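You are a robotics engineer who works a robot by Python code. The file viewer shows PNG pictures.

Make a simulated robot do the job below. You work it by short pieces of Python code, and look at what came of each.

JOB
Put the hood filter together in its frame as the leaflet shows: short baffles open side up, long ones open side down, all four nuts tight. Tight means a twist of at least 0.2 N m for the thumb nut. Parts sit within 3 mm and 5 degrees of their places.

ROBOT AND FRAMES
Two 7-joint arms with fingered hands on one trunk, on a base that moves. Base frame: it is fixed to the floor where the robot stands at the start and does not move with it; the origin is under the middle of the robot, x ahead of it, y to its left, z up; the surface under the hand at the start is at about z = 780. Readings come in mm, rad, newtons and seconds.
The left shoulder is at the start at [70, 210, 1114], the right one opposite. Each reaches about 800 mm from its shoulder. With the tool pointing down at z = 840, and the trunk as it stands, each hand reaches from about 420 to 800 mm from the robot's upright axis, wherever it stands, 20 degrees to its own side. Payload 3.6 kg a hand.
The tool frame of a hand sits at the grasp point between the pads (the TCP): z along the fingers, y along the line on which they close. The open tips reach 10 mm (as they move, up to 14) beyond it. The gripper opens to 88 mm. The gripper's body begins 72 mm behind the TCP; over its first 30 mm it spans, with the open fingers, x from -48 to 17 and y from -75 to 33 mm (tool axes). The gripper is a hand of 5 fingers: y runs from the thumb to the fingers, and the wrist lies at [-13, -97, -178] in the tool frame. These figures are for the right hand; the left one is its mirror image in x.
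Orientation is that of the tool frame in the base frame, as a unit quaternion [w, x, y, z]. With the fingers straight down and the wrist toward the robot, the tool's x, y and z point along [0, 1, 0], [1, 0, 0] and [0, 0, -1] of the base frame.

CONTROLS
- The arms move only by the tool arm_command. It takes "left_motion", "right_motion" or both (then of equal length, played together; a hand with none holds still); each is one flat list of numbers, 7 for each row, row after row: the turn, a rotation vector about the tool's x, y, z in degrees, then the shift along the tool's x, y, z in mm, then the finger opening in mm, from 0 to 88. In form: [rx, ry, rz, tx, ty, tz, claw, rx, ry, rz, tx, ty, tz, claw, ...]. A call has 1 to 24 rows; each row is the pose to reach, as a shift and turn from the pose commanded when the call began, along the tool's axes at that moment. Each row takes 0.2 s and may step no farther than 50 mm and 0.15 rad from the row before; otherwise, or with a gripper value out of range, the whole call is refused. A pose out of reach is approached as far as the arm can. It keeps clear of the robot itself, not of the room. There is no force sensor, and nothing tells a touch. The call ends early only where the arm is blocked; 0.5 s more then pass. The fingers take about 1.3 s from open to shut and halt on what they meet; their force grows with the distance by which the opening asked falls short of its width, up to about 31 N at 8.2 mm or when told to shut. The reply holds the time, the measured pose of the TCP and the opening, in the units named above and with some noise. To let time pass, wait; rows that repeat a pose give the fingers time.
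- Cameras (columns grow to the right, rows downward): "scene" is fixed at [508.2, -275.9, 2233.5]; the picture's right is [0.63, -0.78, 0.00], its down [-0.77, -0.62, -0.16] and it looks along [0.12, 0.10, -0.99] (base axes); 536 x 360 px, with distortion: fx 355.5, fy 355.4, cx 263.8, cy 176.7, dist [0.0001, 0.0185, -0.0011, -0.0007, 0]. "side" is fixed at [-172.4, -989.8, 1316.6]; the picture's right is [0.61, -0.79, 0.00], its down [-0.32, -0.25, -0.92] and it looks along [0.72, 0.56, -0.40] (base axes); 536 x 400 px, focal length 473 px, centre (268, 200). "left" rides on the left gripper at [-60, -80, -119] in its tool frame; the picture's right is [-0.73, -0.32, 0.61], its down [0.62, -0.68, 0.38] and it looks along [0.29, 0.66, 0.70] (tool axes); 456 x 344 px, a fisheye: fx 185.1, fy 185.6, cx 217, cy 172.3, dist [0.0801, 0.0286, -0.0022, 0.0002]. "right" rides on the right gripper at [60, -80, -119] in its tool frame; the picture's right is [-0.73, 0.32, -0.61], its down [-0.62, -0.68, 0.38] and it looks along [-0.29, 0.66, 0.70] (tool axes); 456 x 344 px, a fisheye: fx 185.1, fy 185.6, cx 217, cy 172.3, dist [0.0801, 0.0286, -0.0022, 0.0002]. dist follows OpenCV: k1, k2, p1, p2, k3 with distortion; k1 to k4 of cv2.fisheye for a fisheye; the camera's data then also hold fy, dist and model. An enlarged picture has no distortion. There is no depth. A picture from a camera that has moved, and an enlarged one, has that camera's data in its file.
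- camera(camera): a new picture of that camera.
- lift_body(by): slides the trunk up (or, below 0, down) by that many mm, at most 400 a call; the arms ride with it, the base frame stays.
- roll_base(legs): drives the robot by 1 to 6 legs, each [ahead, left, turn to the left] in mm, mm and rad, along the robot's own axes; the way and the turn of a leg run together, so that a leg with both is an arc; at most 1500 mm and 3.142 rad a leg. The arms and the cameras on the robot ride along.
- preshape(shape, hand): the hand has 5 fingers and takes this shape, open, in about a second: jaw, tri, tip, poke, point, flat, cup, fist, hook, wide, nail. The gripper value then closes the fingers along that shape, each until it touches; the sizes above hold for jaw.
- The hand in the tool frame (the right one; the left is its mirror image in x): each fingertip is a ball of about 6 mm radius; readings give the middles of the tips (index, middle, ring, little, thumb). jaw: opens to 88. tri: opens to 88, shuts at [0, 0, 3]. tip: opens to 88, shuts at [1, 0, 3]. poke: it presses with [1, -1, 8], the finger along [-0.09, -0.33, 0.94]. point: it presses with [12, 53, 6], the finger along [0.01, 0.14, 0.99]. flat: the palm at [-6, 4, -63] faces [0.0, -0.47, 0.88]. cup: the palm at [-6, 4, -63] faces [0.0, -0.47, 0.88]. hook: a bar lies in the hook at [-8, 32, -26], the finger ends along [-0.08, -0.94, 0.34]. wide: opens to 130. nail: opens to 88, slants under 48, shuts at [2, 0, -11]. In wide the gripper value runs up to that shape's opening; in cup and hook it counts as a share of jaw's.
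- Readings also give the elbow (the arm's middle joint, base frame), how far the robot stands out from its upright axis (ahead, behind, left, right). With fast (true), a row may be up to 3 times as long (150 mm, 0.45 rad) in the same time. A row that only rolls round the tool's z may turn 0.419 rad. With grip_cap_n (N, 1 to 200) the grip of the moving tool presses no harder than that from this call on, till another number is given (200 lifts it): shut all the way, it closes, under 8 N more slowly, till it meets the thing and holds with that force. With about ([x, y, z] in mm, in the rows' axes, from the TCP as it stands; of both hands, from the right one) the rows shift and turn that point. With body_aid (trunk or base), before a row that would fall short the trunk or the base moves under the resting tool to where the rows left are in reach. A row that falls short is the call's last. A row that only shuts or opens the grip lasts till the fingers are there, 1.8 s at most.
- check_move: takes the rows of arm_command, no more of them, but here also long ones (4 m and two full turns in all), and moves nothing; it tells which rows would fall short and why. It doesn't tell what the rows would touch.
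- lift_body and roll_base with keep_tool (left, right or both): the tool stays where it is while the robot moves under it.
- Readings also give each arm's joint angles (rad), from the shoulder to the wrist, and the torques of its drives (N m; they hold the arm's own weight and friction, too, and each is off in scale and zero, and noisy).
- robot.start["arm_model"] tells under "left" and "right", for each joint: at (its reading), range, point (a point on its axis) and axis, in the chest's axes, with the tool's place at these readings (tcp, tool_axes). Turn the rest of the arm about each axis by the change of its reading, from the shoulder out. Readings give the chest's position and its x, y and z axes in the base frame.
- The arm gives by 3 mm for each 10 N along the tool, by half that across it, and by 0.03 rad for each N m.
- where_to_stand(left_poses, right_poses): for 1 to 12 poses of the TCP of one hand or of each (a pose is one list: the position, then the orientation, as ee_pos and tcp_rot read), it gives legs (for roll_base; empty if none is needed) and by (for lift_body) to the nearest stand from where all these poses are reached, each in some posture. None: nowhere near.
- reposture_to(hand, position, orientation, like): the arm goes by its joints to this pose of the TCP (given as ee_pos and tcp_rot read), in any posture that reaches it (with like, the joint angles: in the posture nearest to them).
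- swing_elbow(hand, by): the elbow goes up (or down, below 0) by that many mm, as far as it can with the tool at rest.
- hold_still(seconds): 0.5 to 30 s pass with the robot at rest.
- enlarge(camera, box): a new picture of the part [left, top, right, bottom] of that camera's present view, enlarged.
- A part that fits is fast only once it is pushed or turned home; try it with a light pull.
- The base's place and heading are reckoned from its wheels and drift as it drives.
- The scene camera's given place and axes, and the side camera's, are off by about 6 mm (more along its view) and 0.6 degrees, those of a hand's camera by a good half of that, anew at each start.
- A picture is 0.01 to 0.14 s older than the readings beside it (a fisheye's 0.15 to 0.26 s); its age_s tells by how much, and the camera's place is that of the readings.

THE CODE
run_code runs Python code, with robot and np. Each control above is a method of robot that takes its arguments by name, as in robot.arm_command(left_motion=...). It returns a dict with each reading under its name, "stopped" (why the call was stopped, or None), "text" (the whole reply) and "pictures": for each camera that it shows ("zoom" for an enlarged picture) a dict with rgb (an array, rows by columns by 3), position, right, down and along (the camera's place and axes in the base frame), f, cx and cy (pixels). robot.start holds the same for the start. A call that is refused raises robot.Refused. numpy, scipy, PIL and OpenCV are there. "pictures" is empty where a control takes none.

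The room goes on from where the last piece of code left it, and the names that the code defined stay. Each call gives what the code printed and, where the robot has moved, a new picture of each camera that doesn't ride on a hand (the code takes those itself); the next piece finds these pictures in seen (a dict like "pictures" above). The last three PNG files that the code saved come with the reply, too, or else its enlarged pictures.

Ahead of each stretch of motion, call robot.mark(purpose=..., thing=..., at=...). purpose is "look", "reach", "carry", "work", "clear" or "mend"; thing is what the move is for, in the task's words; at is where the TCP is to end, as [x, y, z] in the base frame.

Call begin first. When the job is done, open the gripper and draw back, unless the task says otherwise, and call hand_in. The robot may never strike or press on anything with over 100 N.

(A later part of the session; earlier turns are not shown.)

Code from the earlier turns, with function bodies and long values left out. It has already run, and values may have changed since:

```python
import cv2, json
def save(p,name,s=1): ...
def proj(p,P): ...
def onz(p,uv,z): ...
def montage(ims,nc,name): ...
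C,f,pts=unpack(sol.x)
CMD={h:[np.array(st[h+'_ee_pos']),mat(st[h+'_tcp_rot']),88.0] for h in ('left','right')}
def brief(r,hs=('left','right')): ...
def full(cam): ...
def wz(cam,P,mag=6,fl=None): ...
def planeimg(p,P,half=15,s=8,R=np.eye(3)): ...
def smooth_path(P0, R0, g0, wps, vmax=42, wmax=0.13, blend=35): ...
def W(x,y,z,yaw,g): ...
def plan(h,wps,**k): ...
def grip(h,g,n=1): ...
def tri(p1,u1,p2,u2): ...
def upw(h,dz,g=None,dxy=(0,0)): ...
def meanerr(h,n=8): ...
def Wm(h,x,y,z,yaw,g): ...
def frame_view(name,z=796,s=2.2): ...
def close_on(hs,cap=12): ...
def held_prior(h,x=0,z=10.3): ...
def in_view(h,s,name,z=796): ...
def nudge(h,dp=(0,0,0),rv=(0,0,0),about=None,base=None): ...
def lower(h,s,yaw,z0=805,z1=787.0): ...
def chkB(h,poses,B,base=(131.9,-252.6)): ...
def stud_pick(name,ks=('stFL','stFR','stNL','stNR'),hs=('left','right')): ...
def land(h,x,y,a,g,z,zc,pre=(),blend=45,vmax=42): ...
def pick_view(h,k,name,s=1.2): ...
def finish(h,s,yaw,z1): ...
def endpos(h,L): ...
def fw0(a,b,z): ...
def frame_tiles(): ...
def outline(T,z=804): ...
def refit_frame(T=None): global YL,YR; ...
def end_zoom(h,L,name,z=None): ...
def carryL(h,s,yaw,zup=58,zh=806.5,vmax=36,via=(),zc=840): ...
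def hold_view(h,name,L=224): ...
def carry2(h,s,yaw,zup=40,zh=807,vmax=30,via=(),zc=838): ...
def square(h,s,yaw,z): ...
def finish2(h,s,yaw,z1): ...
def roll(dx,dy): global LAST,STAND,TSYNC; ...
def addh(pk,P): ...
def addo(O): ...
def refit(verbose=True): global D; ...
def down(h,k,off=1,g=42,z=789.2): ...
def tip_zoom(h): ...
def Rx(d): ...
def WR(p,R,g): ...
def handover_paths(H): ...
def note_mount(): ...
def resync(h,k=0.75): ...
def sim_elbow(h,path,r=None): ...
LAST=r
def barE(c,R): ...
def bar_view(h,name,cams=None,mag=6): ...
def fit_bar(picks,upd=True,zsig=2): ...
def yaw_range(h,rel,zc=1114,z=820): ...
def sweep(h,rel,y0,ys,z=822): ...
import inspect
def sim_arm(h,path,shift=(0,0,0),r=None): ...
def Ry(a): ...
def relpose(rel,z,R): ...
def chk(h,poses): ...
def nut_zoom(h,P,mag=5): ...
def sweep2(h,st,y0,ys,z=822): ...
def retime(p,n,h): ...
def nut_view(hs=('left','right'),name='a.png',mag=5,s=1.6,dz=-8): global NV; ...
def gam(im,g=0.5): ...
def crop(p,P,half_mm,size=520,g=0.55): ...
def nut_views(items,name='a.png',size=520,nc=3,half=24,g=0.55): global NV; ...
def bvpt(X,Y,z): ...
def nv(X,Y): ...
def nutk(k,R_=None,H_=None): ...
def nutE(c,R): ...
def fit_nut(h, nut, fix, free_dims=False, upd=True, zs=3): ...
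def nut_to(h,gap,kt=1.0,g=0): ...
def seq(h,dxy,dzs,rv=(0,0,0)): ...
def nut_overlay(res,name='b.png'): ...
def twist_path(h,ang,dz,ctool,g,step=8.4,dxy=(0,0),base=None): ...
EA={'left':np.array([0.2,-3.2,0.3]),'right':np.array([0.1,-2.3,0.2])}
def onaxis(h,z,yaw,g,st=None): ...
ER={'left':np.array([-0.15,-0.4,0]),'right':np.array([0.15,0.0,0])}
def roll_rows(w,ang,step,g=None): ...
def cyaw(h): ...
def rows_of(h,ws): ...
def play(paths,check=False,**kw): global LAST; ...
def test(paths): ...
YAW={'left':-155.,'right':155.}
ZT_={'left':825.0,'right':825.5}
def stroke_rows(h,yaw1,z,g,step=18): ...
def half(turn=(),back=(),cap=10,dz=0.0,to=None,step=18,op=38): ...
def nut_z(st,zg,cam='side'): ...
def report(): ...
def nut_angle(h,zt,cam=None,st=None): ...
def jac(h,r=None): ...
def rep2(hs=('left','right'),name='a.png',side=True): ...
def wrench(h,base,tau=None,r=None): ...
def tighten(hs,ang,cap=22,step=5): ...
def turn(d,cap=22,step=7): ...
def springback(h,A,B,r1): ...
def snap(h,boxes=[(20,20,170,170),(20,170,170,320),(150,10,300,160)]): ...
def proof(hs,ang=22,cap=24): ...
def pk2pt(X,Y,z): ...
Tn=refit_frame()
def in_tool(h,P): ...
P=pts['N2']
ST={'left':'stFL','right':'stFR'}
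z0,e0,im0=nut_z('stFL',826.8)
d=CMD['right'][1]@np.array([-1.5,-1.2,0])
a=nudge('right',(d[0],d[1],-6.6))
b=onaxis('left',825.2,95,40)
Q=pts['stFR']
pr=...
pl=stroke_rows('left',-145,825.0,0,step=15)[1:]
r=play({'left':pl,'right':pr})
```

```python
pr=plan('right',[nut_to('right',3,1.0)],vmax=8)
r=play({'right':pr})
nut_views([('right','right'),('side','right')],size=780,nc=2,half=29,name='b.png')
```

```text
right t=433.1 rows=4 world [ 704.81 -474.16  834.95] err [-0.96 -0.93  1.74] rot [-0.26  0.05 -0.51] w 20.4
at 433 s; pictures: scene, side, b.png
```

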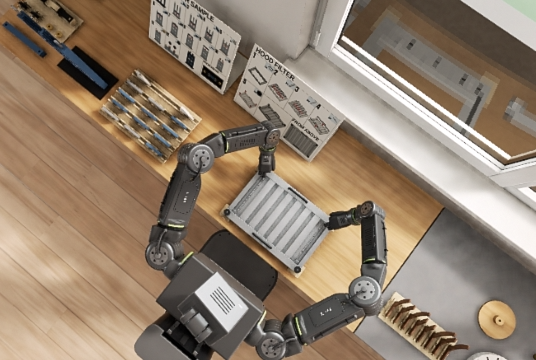

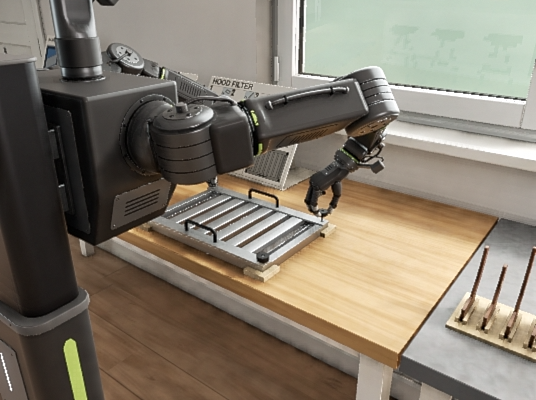

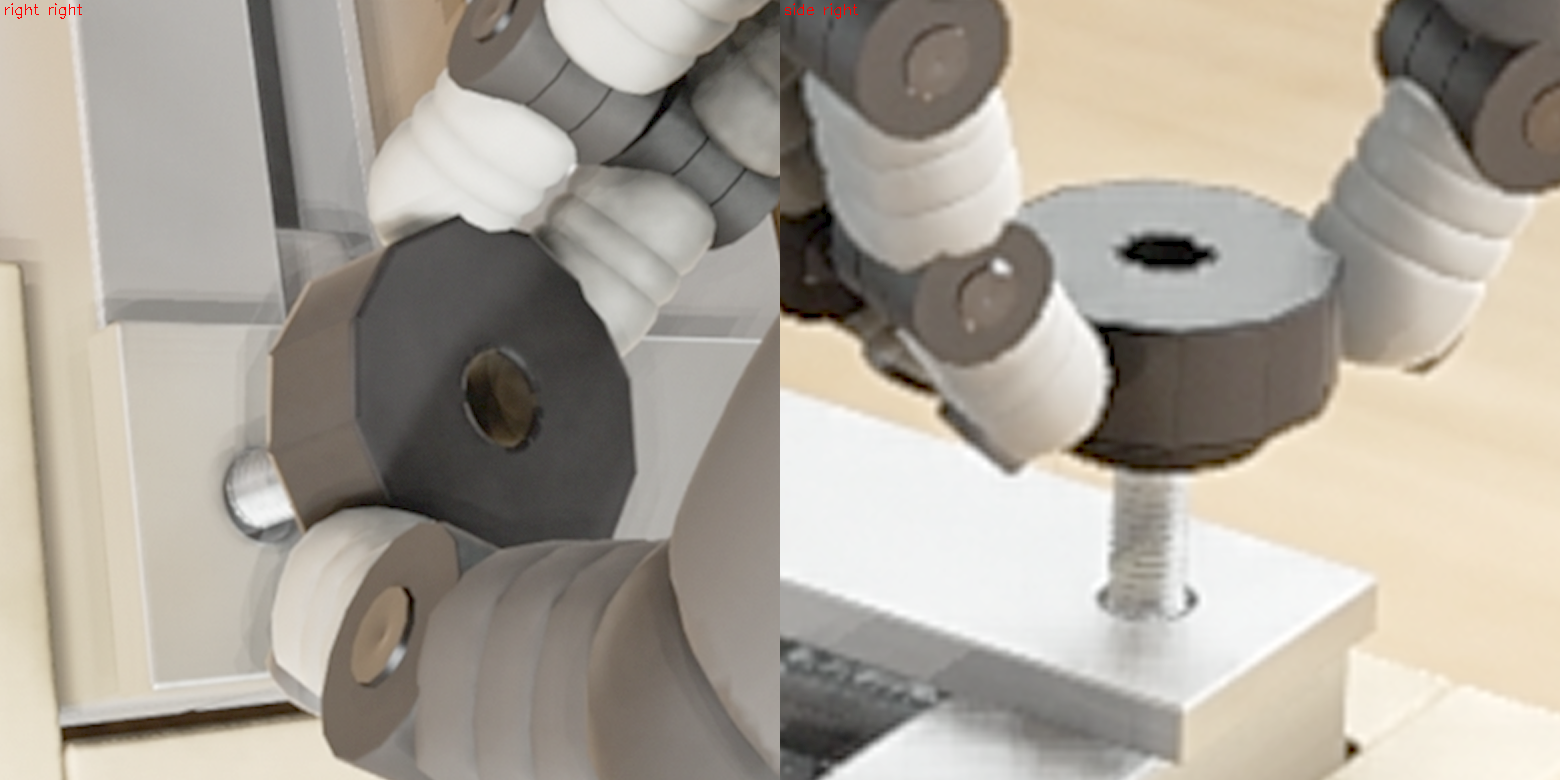

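```python
cR=fit_nut('right',[(503,398,'h'),(356,417,(0,0)),(355,318,(1,0)),(387,247,(2,0)),(459,215,(3,0)),(630,378,(6,0)),(637,472,(7,0)),(269,453,(0,1)),(271,353,(1,1)),(308,284,(2,1)),
 (1166,252,'h'),(1326,297,(3,0)),(1266,325,(4,0)),(1180,333,(5,0)),(1325,410,(3,1)),(1264,436,(4,1)),(1178,447,(5,1))],
 [(264,494,'hFR'),(153,686,'kFRf'),(118,323,'kFRn'),(1147,601,'hFR'),(1184,708,'kFRn'),(1375,578,'kFRf')])
```

```text
right res [0.1 0.2 0.1 0.4 0.3 0.1 0.  0.1 0.2 0.1 0.1 0.4 0.3 0.1 0.1 0.2 0.3 0.1 0.  0.4 0.1 0.2 0.3] dims [13.37  9.73]
  top [ 707.17 -471.79  837.16] sd [0.14 0.15 0.18] tilt(deg, rotvec xy) [-0.45 -0.39] sd [0.48 0.53] yaw -83.7 
  bottom - stud top [ 0.22 -0.19  2.46] cam {'right': array([-0.3, -0. ,  1.5]), 'side': array([ 0. ,  0.5, -0.4])}
  in tool [-3.4  -0.47 -2.08] axis [-0.05  0.04 -1.  ]
at 433 s; pictures: none, as the robot has not moved
```

```python
robot.mark(purpose='work',thing='thumb nuts on the far studs',at=[707,-472,825])
w=nudge('right',(-0.2,0.2,0)); ct=[-3.4,-0.4,5]
pr=[w]+twist_path('right',-40,-9.6,ct,0,step=4,base=w)
ZT_['left']=824.4; pl=stroke_rows('left',95,ZT_['left'],38,step=20); pl=[pl[0]]+pl
print(len(pl),len(pr))
r=play({'left':pl,'right':pr}); YAW['left']=95; YAW['right']=105; print(r['right_fingertips'],r['right_joint torques'])
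nut_views([('right','right'),('side','right'),('side','left')],size=520,nc=3,half=29,name='b.png')
```

```text
16 12
left t=438.1 rows=16 world [ 706.45 -118.85  824.95] err [-0.56 -3.18  0.85] rot [-0.22 -0.64  0.  ] w 37.3
right t=438.1 rows=16 world [ 703.94 -472.35  824.55] err [-0.32 -1.44  0.94] rot [ 0.01  0.24 -0.08] w 20.5
[[7.1, 13.1, 3.5], [-7.6, 14.9, 3.1], [-22.5, -3.7, -54.8], [-31.1, -5.2, -58.8], [0.4, -17.8, 1.8]] [12.16, -1.4, 5.93, 0.08, 0.55, -0.03, 0.03]
at 438 s; pictures: scene, side, b.png
```

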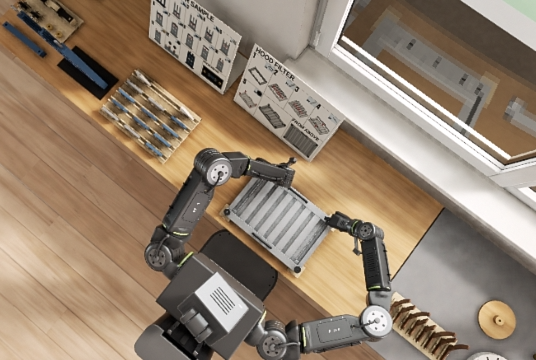

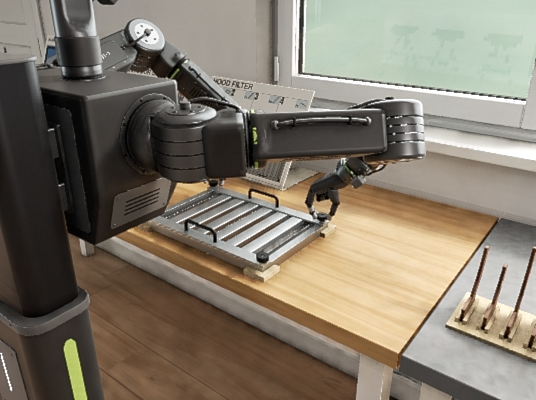

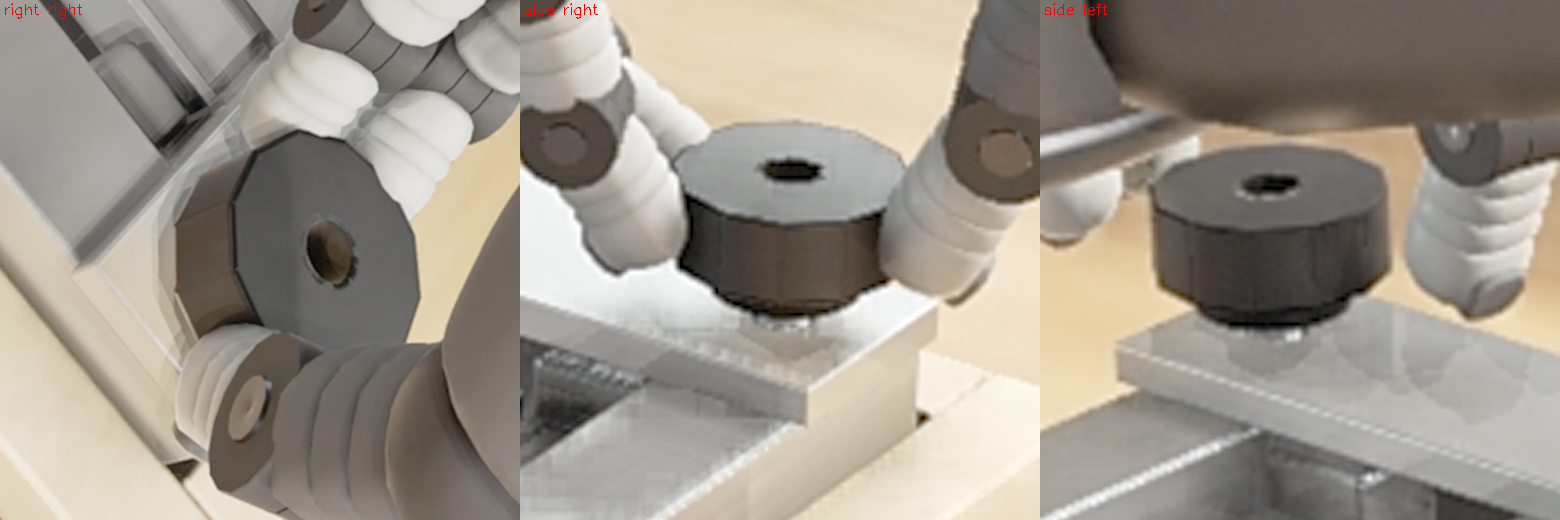

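```python
EA['left']=np.array([-0.8,-1.2,0.5]); EA['right']=np.array([-0.8,-1.3,1.0]); ER['left']=np.array([-0.15,-0.6,0]); ER['right']=np.array([0,0.1,0])
NZ={'left':825.7,'right':826.8}; IM=[]; report()
pr=twist_path('right',-180,-1.3,ct,0)
pl=stroke_rows('left',-145,824.4,0,step=17); pl=[pl[0]]*(len(pr)-len(pl))+pl
print(len(pl),len(pr))
r=play({'left':pl,'right':pr},grip_cap_n=8); YAW['left']=-145; YAW['right']=-75
ZT_['left']=823.8; ZT_['right']=824.6
# right: open, level and centre, wind back
w1=onaxis('right',ZT_['right'],-68,38); pr=grip('right',38)+smooth_path(CMD['right'][0],CMD['right'][1],38,[w1],vmax=6)+roll_rows(w1,213,18)
pl=stroke_rows('left',95,ZT_['left'],38,step=17)
r=play({'left':pl,'right':pr}); YAW['left']=95; YAW['right']=145
NZ={'left':825.1,'right':826.0}; report(); montage(IM,4,'a.png')
for h in('left','right'): print(h,in_tool(h,np.r_[pts[ST[h]][:2],NZ[h]]))
```

```text
left top z 825.76 off-axis 0.2
    right top z 826.56 off-axis 0.03
23 23
left t=443.3 rows=23 world [ 705.53 -113.23  825.05] err [-1.36  1.22  1.15] rot [ 0.   -0.81  0.05] w 19.7
right t=443.3 rows=23 world [ 708.46 -470.91  824.15] err [-2.95 -1.51  1.84] rot [ 0.29  0.03 -0.21] w 19.6
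left t=448.4 rows=17 world [ 706.49 -116.45  824.05] err [-0.36 -1.98  0.75] rot [-0.14 -0.71  0.  ] w 37.1
right t=448.4 rows=17 world [ 705.06 -471.16  822.85] err [-2.79 -0.79 -0.75] rot [ 0.26 -0.15 -0.15] w 37.9
    left top z 825.72 off-axis 1.06
    right top z 826.74 off-axis 1.18
tcp by camera data [-0.85  1.86 -0.12] tcp by last reading [ 0.43 -0.79 -1.05]
left [ 1.68  0.44 -0.12]
tcp by camera data [ 0.38  2.12 -2.73] tcp by last reading [-1.99  0.54 -3.15]
right [ 0.92 -1.14 -2.73]
at 448 s; pictures: scene, side, a.png
```

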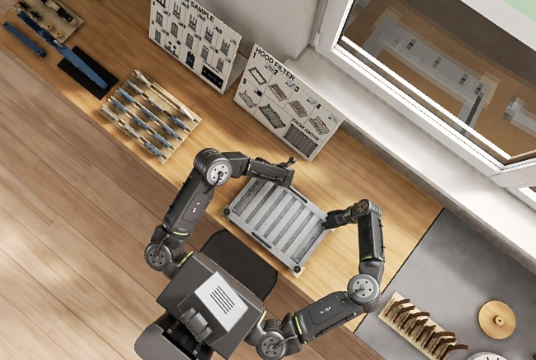

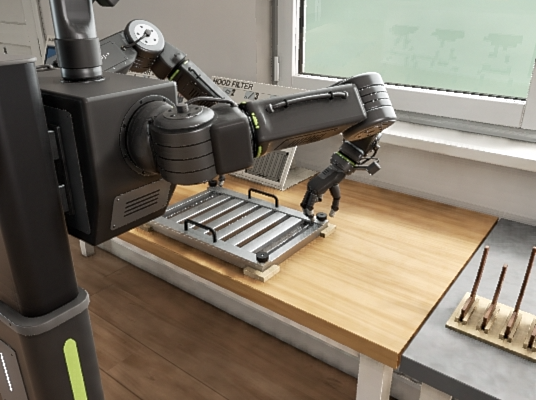

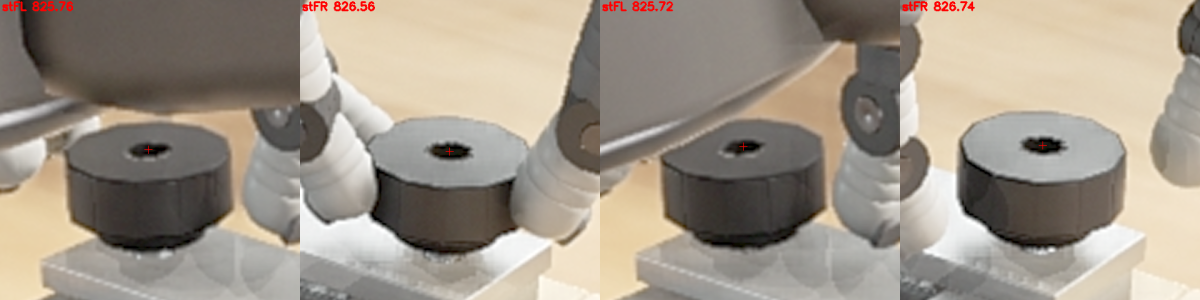

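```python
print(type(Tn),len(Tn))
REFP={k:pts[k].copy() for k in('stNL','stNR','stFL','stFR','hFL','hFR','kFLf','kFLn','kFRf','kFRn')}
def best_tile(T,P):
    return min(T,key=lambda p:np.abs((proj(p,P)-[p['cx'],p['cy']])/[536,360]).max())
REFI={k:planeimg(best_tile(Tn,REFP[k]+[0,0,1]),REFP[k]+[0,0,1],12)[0].mean(-1).astype(np.float32) for k in('stNL','stNR')}
def track():
    s=full('scene'); d={}
    for k in('stNL','stNR'):
        P=REFP[k]+[0,0,1]; im=planeimg(wz('scene',P,6,s),P,17)[0].mean(-1).astype(np.float32)
        m=cv2.matchTemplate(im,REFI[k],cv2.TM_CCOEFF_NORMED); i,j=np.unravel_index(m.argmax(),m.shape); d[k]=np.array([-(i-40)/8,-(j-40)/8,0]); d[k+'q']=m.max()
    dm=(d['stNL']+d['stNR'])/2; a=-(d['stNL'][0]-d['stNR'][0])/356; c=(REFP['stNL']+REFP['stNR'])/2
    for k,P in REFP.items(): pts[k]=P+dm+a*np.array([-(P-c)[1],(P-c)[0],0])
    print('   frame shift',np.round(dm[:2],2),'yaw',round(np.degrees(a),2),'match',round(d['stNLq'],2),round(d['stNRq'],2))
track(); IM=[]; report()
```

```text
<class 'list'> 12
   frame shift [2.81 3.5 ] yaw -0.7 match 1.0 0.98
    left top z 824.08 off-axis 4.12
    right top z 826.3 off-axis 0.91
at 448 s; pictures: 1890_zoom.png, 1892_zoom.png, 1894_zoom.png
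```

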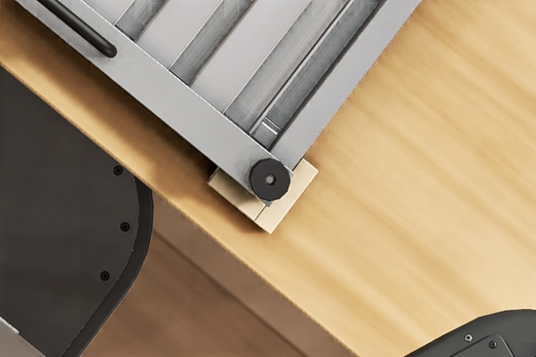

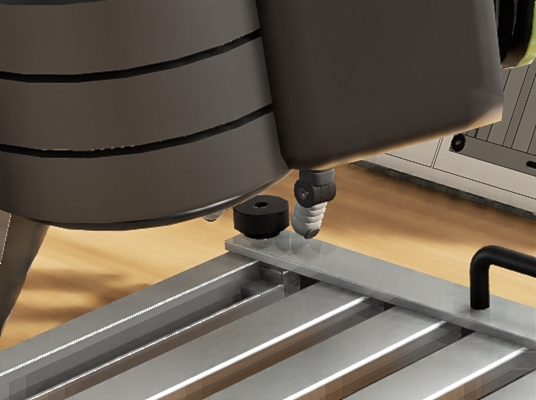

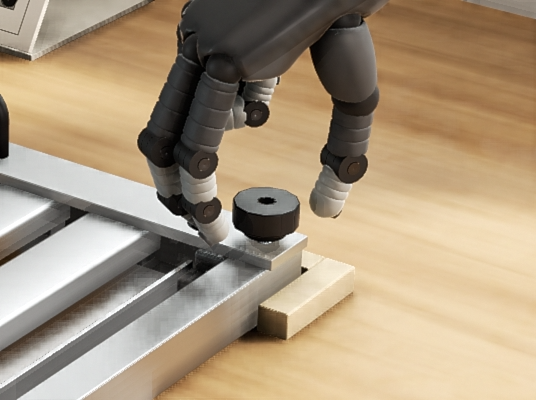

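```python
src=inspect.getsource(nut_angle).replace("return round(a%30,1),im","globals()['NA_OFF']=np.array([o[1],o[2],0]); return round(a%30,1),im"); exec(src,globals())
def track(show=False):
    for k,P in REFP.items(): pts[k]=P.copy()
    d={}; an=[]; ims=[]
    for k in('stNL','stNR'):
        a,im=nut_angle(k,822.3,cam='scene',st=k); d[k]=NA_OFF.copy(); an.append(a); ims.append(im)
    dm=(d['stNL']+d['stNR'])/2; a=-(d['stNL'][0]-d['stNR'][0])/356; c=(REFP['stNL']+REFP['stNR'])/2
    for k,P in REFP.items(): pts[k]=P+dm+a*np.array([-(P-c)[1],(P-c)[0],0])
    print('   frame shift',np.round(dm[:2],2),'yaw',round(np.degrees(a),2),'near nut angles',an); return ims
ims=track(); IM=[]; report(); montage(ims,2,'a.png')
```

```text
frame shift [0.41 1.99] yaw 0.08 near nut angles [np.float64(5.4), np.float64(5.4)]
    left top z 825.0 off-axis 0.47
    right top z 825.88 off-axis 0.43
at 448 s; pictures: a.png
```

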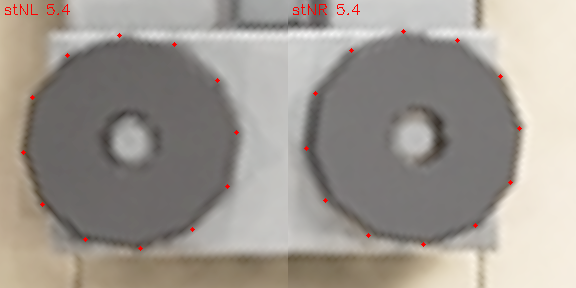

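```python
EA['right']=np.array([-1.2,-0.8,0.3]); EA['left']=np.array([-0.7,-0.8,0.6])
ZT_['left']=823.6; ZT_['right']=824.5; NZ={'left':825.0,'right':825.9}; IM=[]
for i in range(3):
    half(['left','right'],[],cap=9,step=17); half([],['left','right'],dz=0.67,step=20)
    for h in NZ: NZ[h]-=0.66
    track(); report()
montage(IM[0::2]+IM[1::2],3,'a.png')
i1=rep2(); montage(i1,2,'b.png')
```

```text
left t=453.3 rows=17 world [ 704.73 -113.62  823.25] err [-2.18 -1.1   0.25] rot [-0.3  -0.65  0.  ] w 19.1
right t=453.3 rows=17 world [ 705.96 -470.98  824.45] err [-2.93 -2.41  0.25] rot [ 0.21 -0.37 -0.32] w 19.5
left t=458.0 rows=15 world [ 707.42 -113.96  822.95] err [ 0.52 -1.4   0.62] rot [-0.15 -0.6   0.  ] w 38.7
right t=458.0 rows=15 world [ 708.28 -469.61  823.65] err [-0.63 -1.01  0.12] rot [ 0.46  0.21 -0.31] w 38.1
   frame shift [1.31 1.66] yaw 0.16 near nut angles [np.float64(2.0), np.float64(7.2)]
    left top z 824.38 off-axis 0.44
    right top z 825.22 off-axis 0.48
left t=462.7 rows=17 world [ 705.11 -114.73  824.65] err [-2.44 -2.18  2.32] rot [-0.1  -0.75 -0.26] w 18.3
right t=462.7 rows=17 world [ 706.87 -470.49  823.85] err [-3.15 -1.9   0.32] rot [ 0.11  0.1  -0.32] w 18.4
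left t=467.5 rows=15 world [ 706.92 -113.85  823.75] err [-0.64 -1.28  2.09] rot [-0.04 -0.48  0.  ] w 39.0
right t=467.5 rows=15 world [ 708.38 -469.61  824.35] err [-1.65 -1.    1.49] rot [ 0.21 -0.05 -0.56] w 39.1
   frame shift [1.38 2.18] yaw 0.05 near nut angles [np.float64(3.8), np.float64(6.7)]
    left top z 823.68 off-axis 0.55
    right top z 824.56 off-axis 0.47
left t=472.8 rows=17 world [ 706.62 -114.05  821.85] err [-1.35 -1.57  0.19] rot [-0.31 -0.65 -0.26] w 19.5
right t=472.8 rows=17 world [ 704.58 -469.76  822.65] err [-5.18 -1.28 -0.21] rot [ 0.   0.1 -0.2] w 18.8
left t=477.6 rows=15 world [ 708.81 -114.88  821.45] err [ 0.85 -2.37  0.46] rot [-0.03 -0.71 -0.34] w 39.2
right t=477.6 rows=15 world [ 707.87 -470.11  822.55] err [-1.88 -1.58  0.36] rot [ 0.1   0.15 -0.15] w 37.2
   frame shift [1.33 1.41] yaw 0.22 near nut angles [np.float64(4.8), np.float64(5.8)]
    left top z 823.04 off-axis 0.49
    right top z 823.94 off-axis 0.43
   left yaw 95 nut angle 16.8 tau [14.62, -0.6, 3.33, -2.16, -0.19, -0.53, -0.01] w 39.2
   right yaw 145 nut angle 6.2 tau [15.03, -1.16, 4.42, -1.8, 0.38, -0.36, -0.01] w 37.2
at 478 s; pictures: scene, side, a.png, b.png
```

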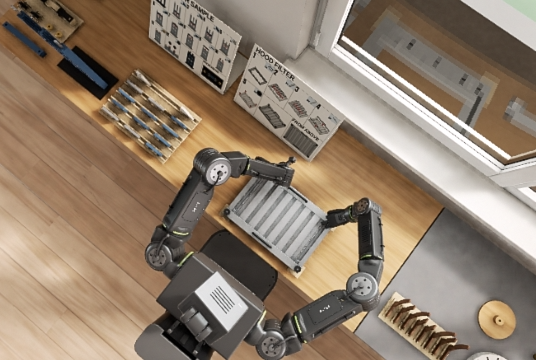

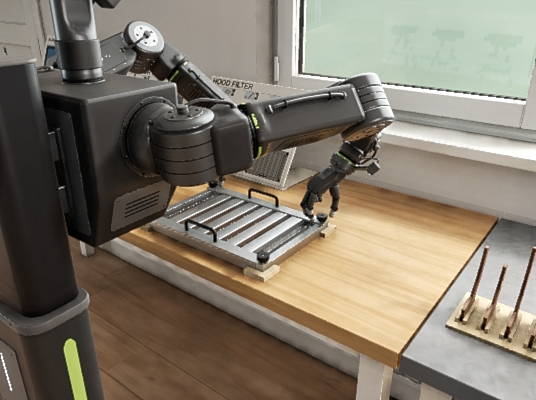

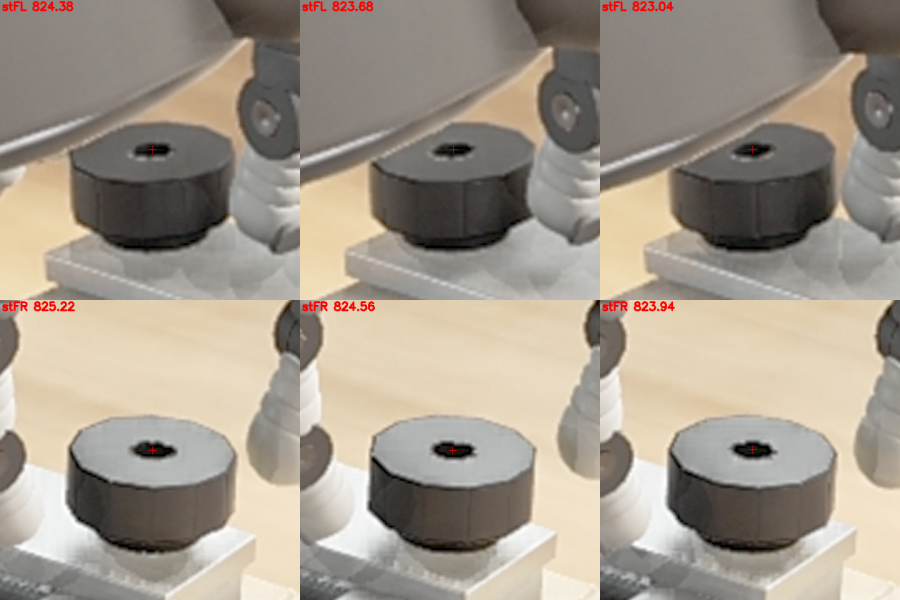

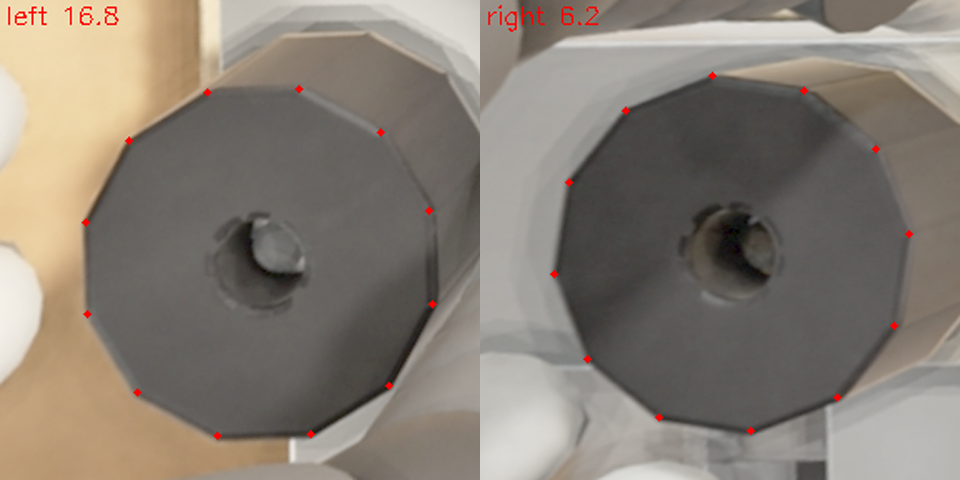

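```python
IM=[]
half(['left','right'],[],cap=9,step=17); i0=rep2()
half([],['left','right'],dz=0.6,step=20)
for h in NZ: NZ[h]-=0.66
NZ['left']=822.45
track(); report(); i1=rep2(); montage(i0+i1,2,'b.png'); print(ZT_)
```

```text
left t=482.7 rows=17 world [ 706.74 -112.55  820.75] err [-0.68  0.04 -0.24] rot [-0.3  -0.39 -0.2 ] w 13.4
right t=482.7 rows=17 world [ 707.37 -470.6   822.25] err [-2.86 -1.98  0.06] rot [ 0.23 -0.02 -0.2 ] w 15.7
   left yaw -145 nut angle 14.8 tau [17.79, -0.6, 4.42, -3.2, 0.08, 0.09, -0.07] w 13.4
   right yaw -95 nut angle 16.4 tau [17.47, -0.26, 3.65, -3.78, -1.02, -0.72, 0.17] w 15.7
left t=487.6 rows=15 world [ 707.02 -113.85  821.65] err [-0.38 -1.26  1.26] rot [-0.16 -0.49 -0.11] w 36.9
right t=487.6 rows=15 world [ 708.58 -469.32  823.35] err [-1.66 -0.68  1.76] rot [ 0.36  0.16 -0.41] w 37.7
   frame shift [1.76 1.95] yaw 0.09 near nut angles [np.float64(4.9), np.float64(5.6)]
    left top z 822.4 off-axis 0.54
    right top z 823.26 off-axis 0.55
   left yaw 95 nut angle 12.5 tau [13.93, -0.57, 3.11, -2.19, -0.17, -0.4, -0.03] w 36.9
   right yaw 145 nut angle 18.2 tau [15.16, -1.12, 4.39, -1.73, 0.39, -0.26, -0.03] w 37.7
{'left': 820.9900000000001, 'right': 821.8900000000001}
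at 488 s; pictures: scene, side, b.png
```

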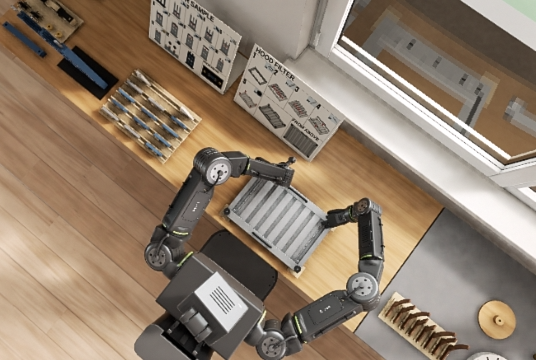

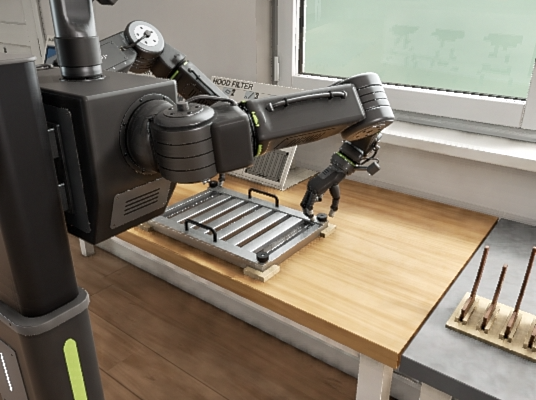

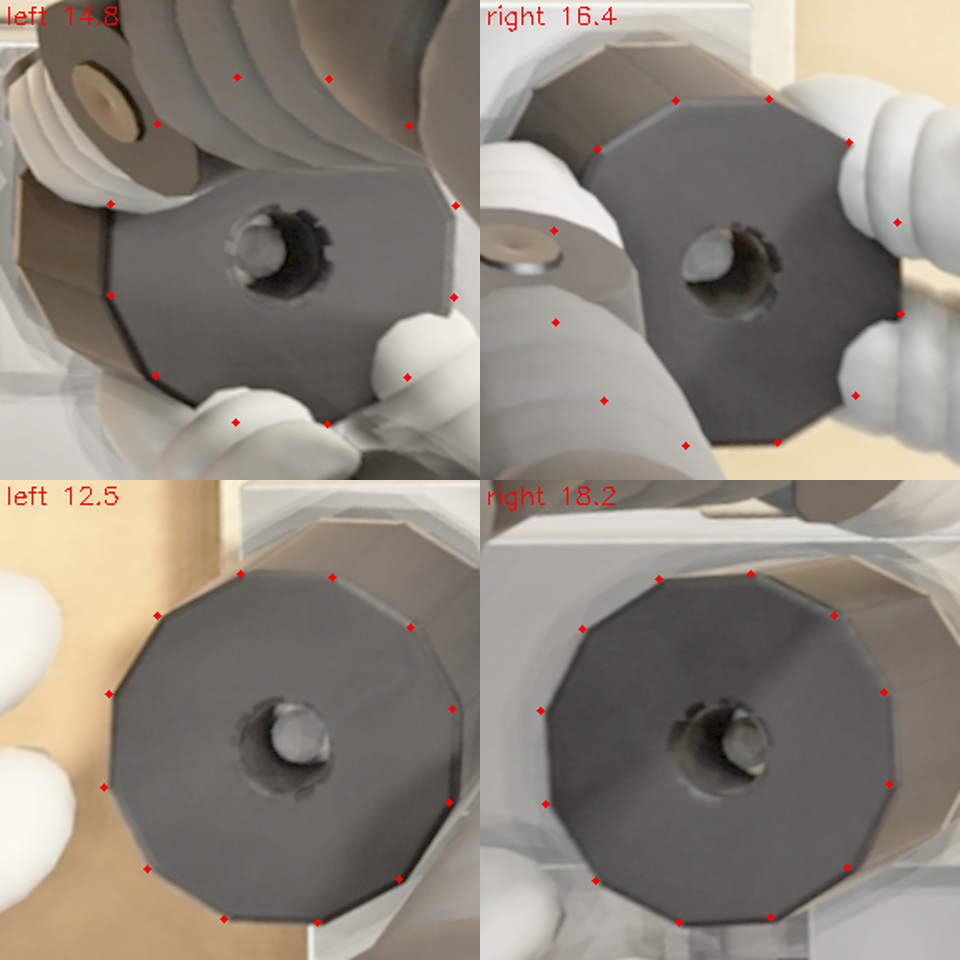

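```python
print(LAST['t'],YAW,ZT_,{h:CMD[h][2] for h in CMD},{h:round(cyaw(h),1) for h in CMD})
robot.mark(purpose='work',thing='thumb nuts on the far studs',at=[707,-114,821])
ZT_['left']=820.8; ZT_['right']=821.6
r=half(['left','right'],[],cap=9,to={'left':25},step=15)
NZ['right']-=0.66; NZ['left']=822.3
print([r['left_fingertips'][i] for i in(0,1,4)],[r['right_fingertips'][i] for i in(0,1,4)])
i1=rep2(); montage(i1,2,'b.png')
```

```text
487.6 {'left': 95, 'right': 145} {'left': 820.9900000000001, 'right': 821.8900000000001} {'left': 38, 'right': 38} {'left': np.float64(95.0), 'right': np.float64(145.0)}
left t=493.1 rows=19 world [ 706.21 -114.94  820.75] err [-2.01 -2.41  0.55] rot [-0.21 -0.7   0.14] w 18.7
right t=493.1 rows=19 world [ 704.97 -470.16  820.85] err [-5.3  -1.62 -0.45] rot [ 0.12  0.32 -0.43] w 20.0
[[-6.8, 13.1, 3.6], [7.5, 13.3, 3.5], [-1.5, -18.2, 1.7]] [[5.4, 17.1, 2.7], [-7.9, 13.5, 2.5], [1.6, -16.4, 1.5]]
   left yaw 25 nut angle 20.0 tau [12.23, 0.46, 2.73, -1.72, -0.31, -1.3, -0.28] w 18.7
   right yaw -95 nut angle 24.1 tau [16.35, -1.0, 4.63, -4.89, -1.62, 0.55, 0.22] w 20.0
at 493 s; pictures: scene, side, b.png
```

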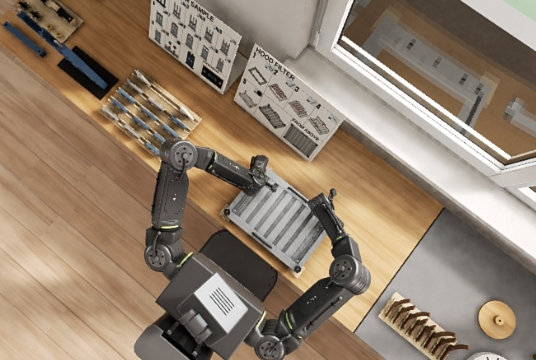

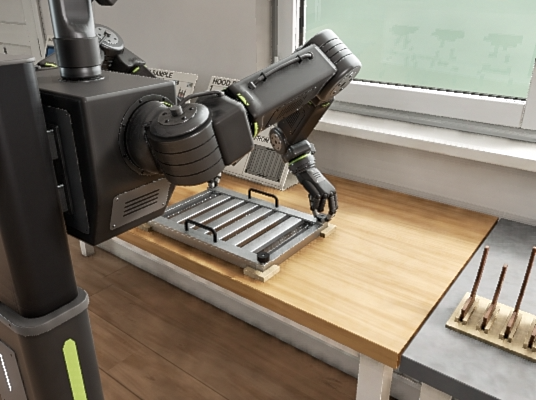

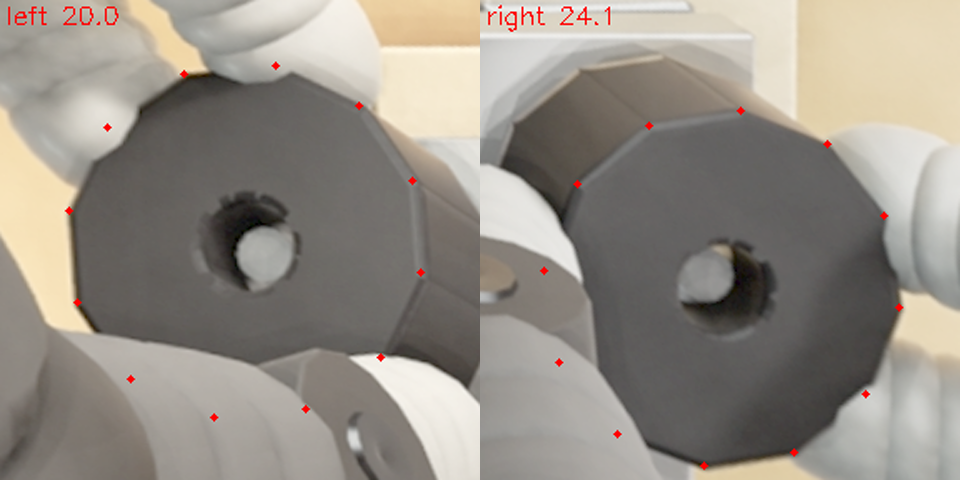

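```python
ZT_['right']=821.0
pr=stroke_rows('right',125,ZT_['right'],38,step=20)
r=play({'left':grip('left',38),'right':pr}); YAW['right']=125
track(); NZ['right']=822.6; IM=[]; report(); i0=rep2(); montage(i0,2,'a.png')
```

```text
left t=497.5 rows=14 world [ 708.64 -112.98  821.55] err [ 0.39 -0.41  1.35] rot [-0.21 -0.7   0.14] w 37.7
right t=497.5 rows=14 world [ 708.28 -469.31  821.15] err [-2.   -0.72  0.45] rot [ 0.14  0.03 -0.32] w 39.1
   frame shift [0.72 1.16] yaw 0.22 near nut angles [np.float64(4.9), np.float64(7.2)]
    left top z 822.3 off-axis 0.54
    right top z 822.78 off-axis 0.35
   left yaw 25 nut angle 19.3 tau [12.49, -1.84, 4.45, -0.8, -0.4, -0.22, -0.02] w 37.7
   right yaw 125 nut angle 29.1 tau [13.68, -0.38, 5.39, -0.31, 0.38, -0.16, -0.02] w 39.1
at 498 s; pictures: scene, side, a.png
```

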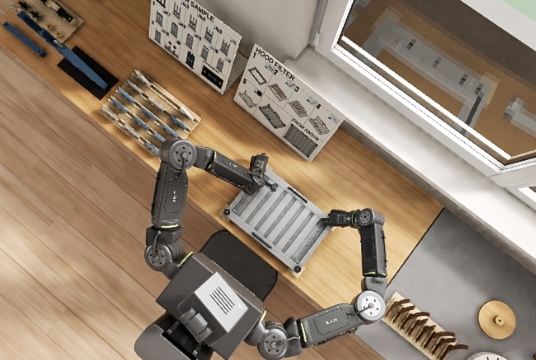

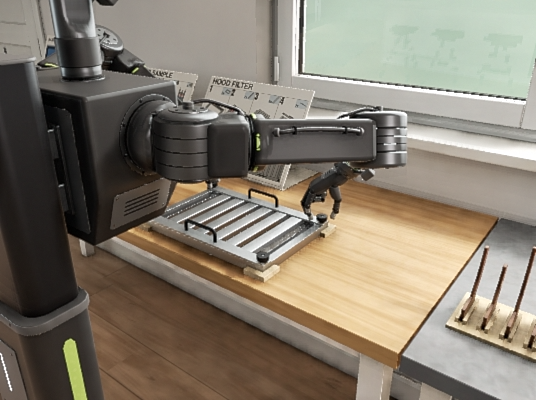

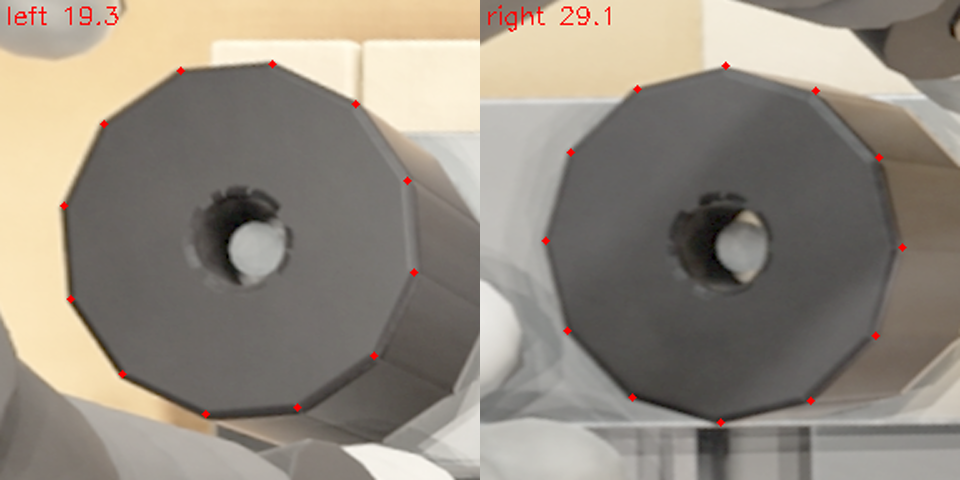

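```python
r=half(['right'],[],cap=9,to={'right':15},step=13); NZ['right']=822.3
print([r['right_fingertips'][i] for i in(0,1,4)])
i1=rep2(['right']); wrench('right',[12.5,-1.0,4.6,-0.6,-0.45,0.3,0.03])
im,_=crop(wz('right',np.r_[pts['stFR'][:2],822.3],6),np.r_[pts['stFR'][:2],822.3],9,480)
montage(i1+[im],2,'a.png')
```

```text
right t=501.0 rows=11 world [ 707.45 -471.6   820.85] err [-2.15 -2.72  0.15] rot [ 0.41  0.08 -0.16] w 15.1
[[8.4, 11.2, 3.7], [-7.3, 10.7, 2.6], [-1.4, -17.0, 2.0]]
   right yaw 15 nut angle 14.7 tau [10.82, -1.95, 7.59, 2.23, -0.31, 1.16, 0.23] w 15.1
right force on part [-4.2  4.1  3.5] moment [ 0.01 -0.38 -0.14] twist about stud -0.15 +- 0.13 res [-2.42  0.79  1.64  0.4  -0.11 -0.05 -0.  ]
at 503 s; pictures: scene, side, a.png
```

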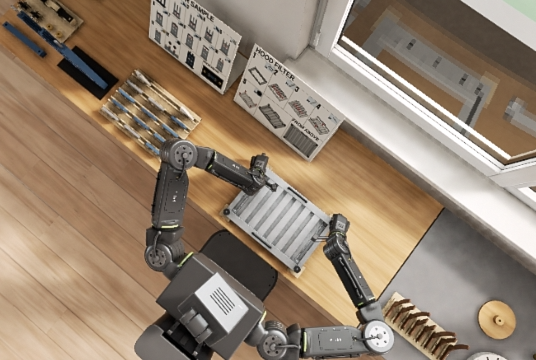

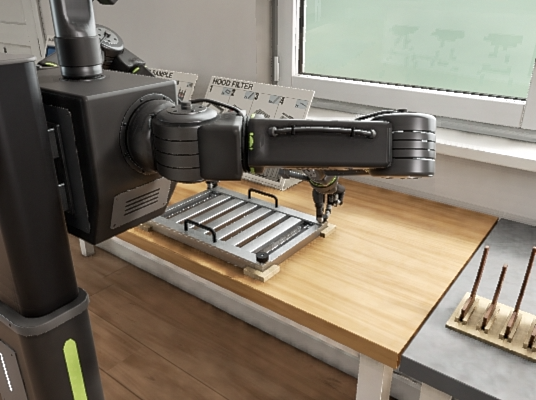

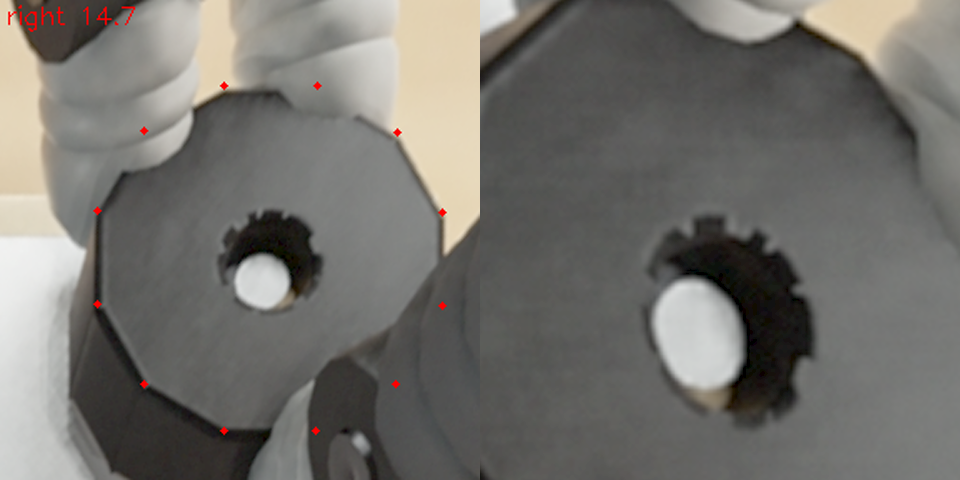

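```python
r=play({'right':grip('right',38)}); i0=rep2(['right'])
robot.mark(purpose='work',thing='thumb nuts on the far studs (tighten)',at=[707,-114,821])
i1=proof(['left','right']); montage(i0+i1,3,'a.png')
```

```text
right t=508.2 rows=1 world [ 707.4  -468.4   822.85] err [-2.25  0.48  2.15] rot [ 0.41  0.08 -0.16] w 38.6
   right yaw 15 nut angle 9.4 tau [10.74, -0.27, 6.03, 0.75, -0.35, 0.22, 0.01] w 38.6
left t=510.9 rows=6 world [ 708.73 -113.68  820.75] err [ 0.49 -1.11  0.55] rot [ 0.09 -0.51 -0.12] w 11.5
right t=510.9 rows=6 world [ 707.5  -468.2   820.65] err [-2.15  0.68 -0.05] rot [0.32 0.08 0.08] w 14.5
left tips under load [[-13.6, 8.7, 2.4], [7.5, 8.1, 2.1], [0.4, -18.0, 1.8]]
right tips under load [[6.2, 9.2, 2.9], [-8.9, 12.4, 3.0], [-2.2, -18.8, 2.6]]
left t=513.2 rows=1 world [ 708.23 -113.37  821.15] err [-0.01 -0.81  0.95] rot [ 0.01 -0.43 -0.2 ] w 37.9
right t=513.2 rows=1 world [ 708.28 -469.71  822.05] err [-1.35 -0.82  1.35] rot [ 0.08  0.01 -0.01] w 38.8
left force on part [-2.2  3.   1.3] moment [-0.17 -0.05 -0.2 ] twist about stud -0.19 +- 0.13 res [-0.24  0.42  0.15  0.06 -0.02  0.02  0.  ]
left n 92 floor 0 med res px 0.27 loaded - free: rot deg [ 0.27 -0.4   0.04] shift [ 0.24 -0.73  0.9 ]  => moment about z -0.02
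right force on part [-2.2 -2.5 -0.2] moment [-0.1  -0.03 -0.15] twist about stud -0.15 +- 0.13 res [-0.29 -0.08  0.2   0.02 -0.01 -0.03 -0.  ]
right n 107 floor 0 med res px 0.35 loaded - free: rot deg [0.1  0.24 0.13] shift [ 0.29  0.84 -0.26]  => moment about z -0.08
   left yaw 3 nut angle 8.2 tau [11.88, -1.36, 5.53, 0.16, -0.42, -0.03, 0.03] w 37.9
   right yaw -7 nut angle 18.1 tau [11.21, -0.44, 5.87, 0.77, -0.45, 0.0, 0.02] w 38.8
at 513 s; pictures: scene, side, a.png
```

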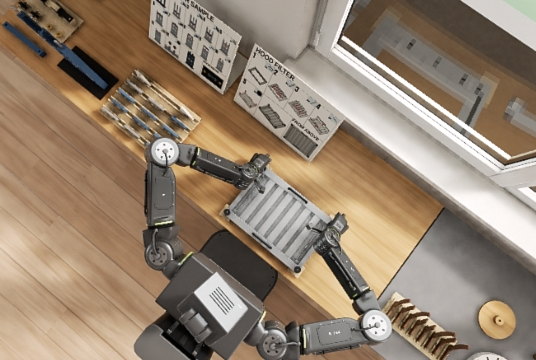

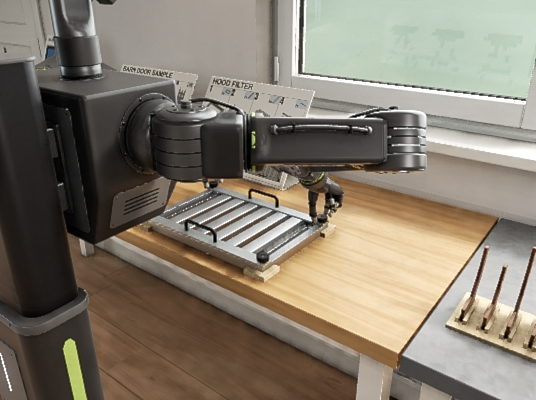

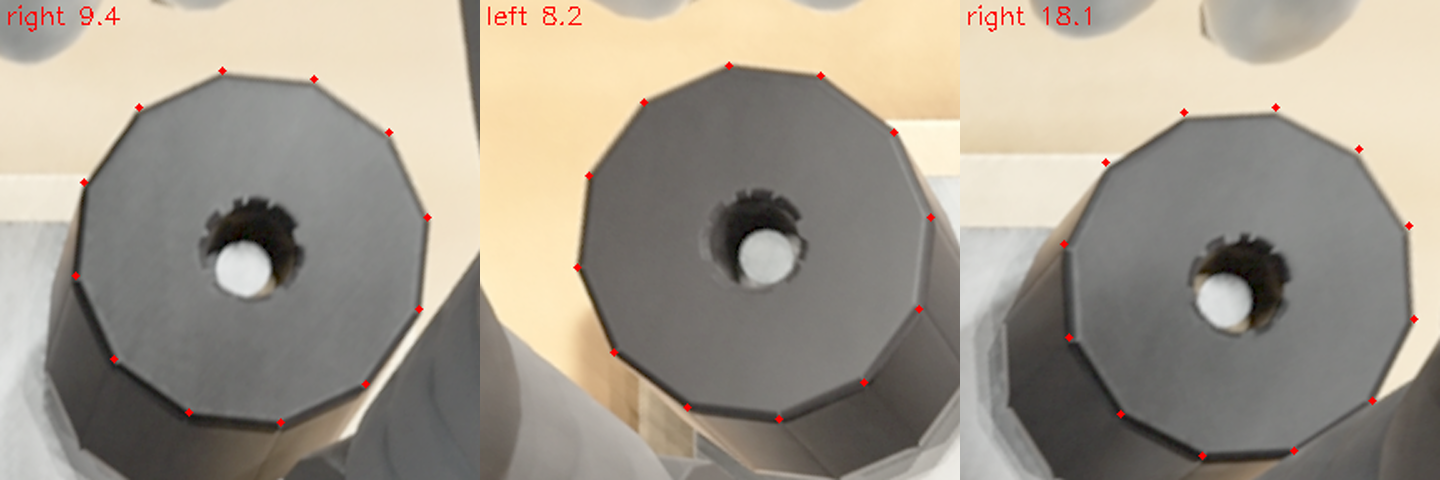

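```python
s=full('scene'); sd=full('side')
T1=tri(s,(690/2,238/2),sd,(630/2,182/2)); print('leaflet top corner',T1); print('table far corner',onz(s,(888/2,417/2),782), 'leaflet left bottom',onz(s,(468/2,200/2),783))
for h in('left','right'): save(full(h),h+'.png',2)
```

```text
leaflet top corner [ 989.72 -257.05 1048.54]
table far corner [1046.64 -793.47  782.  ] leaflet left bottom [863.39 171.27 783.  ]
at 513 s; pictures: left.png, right.png
```

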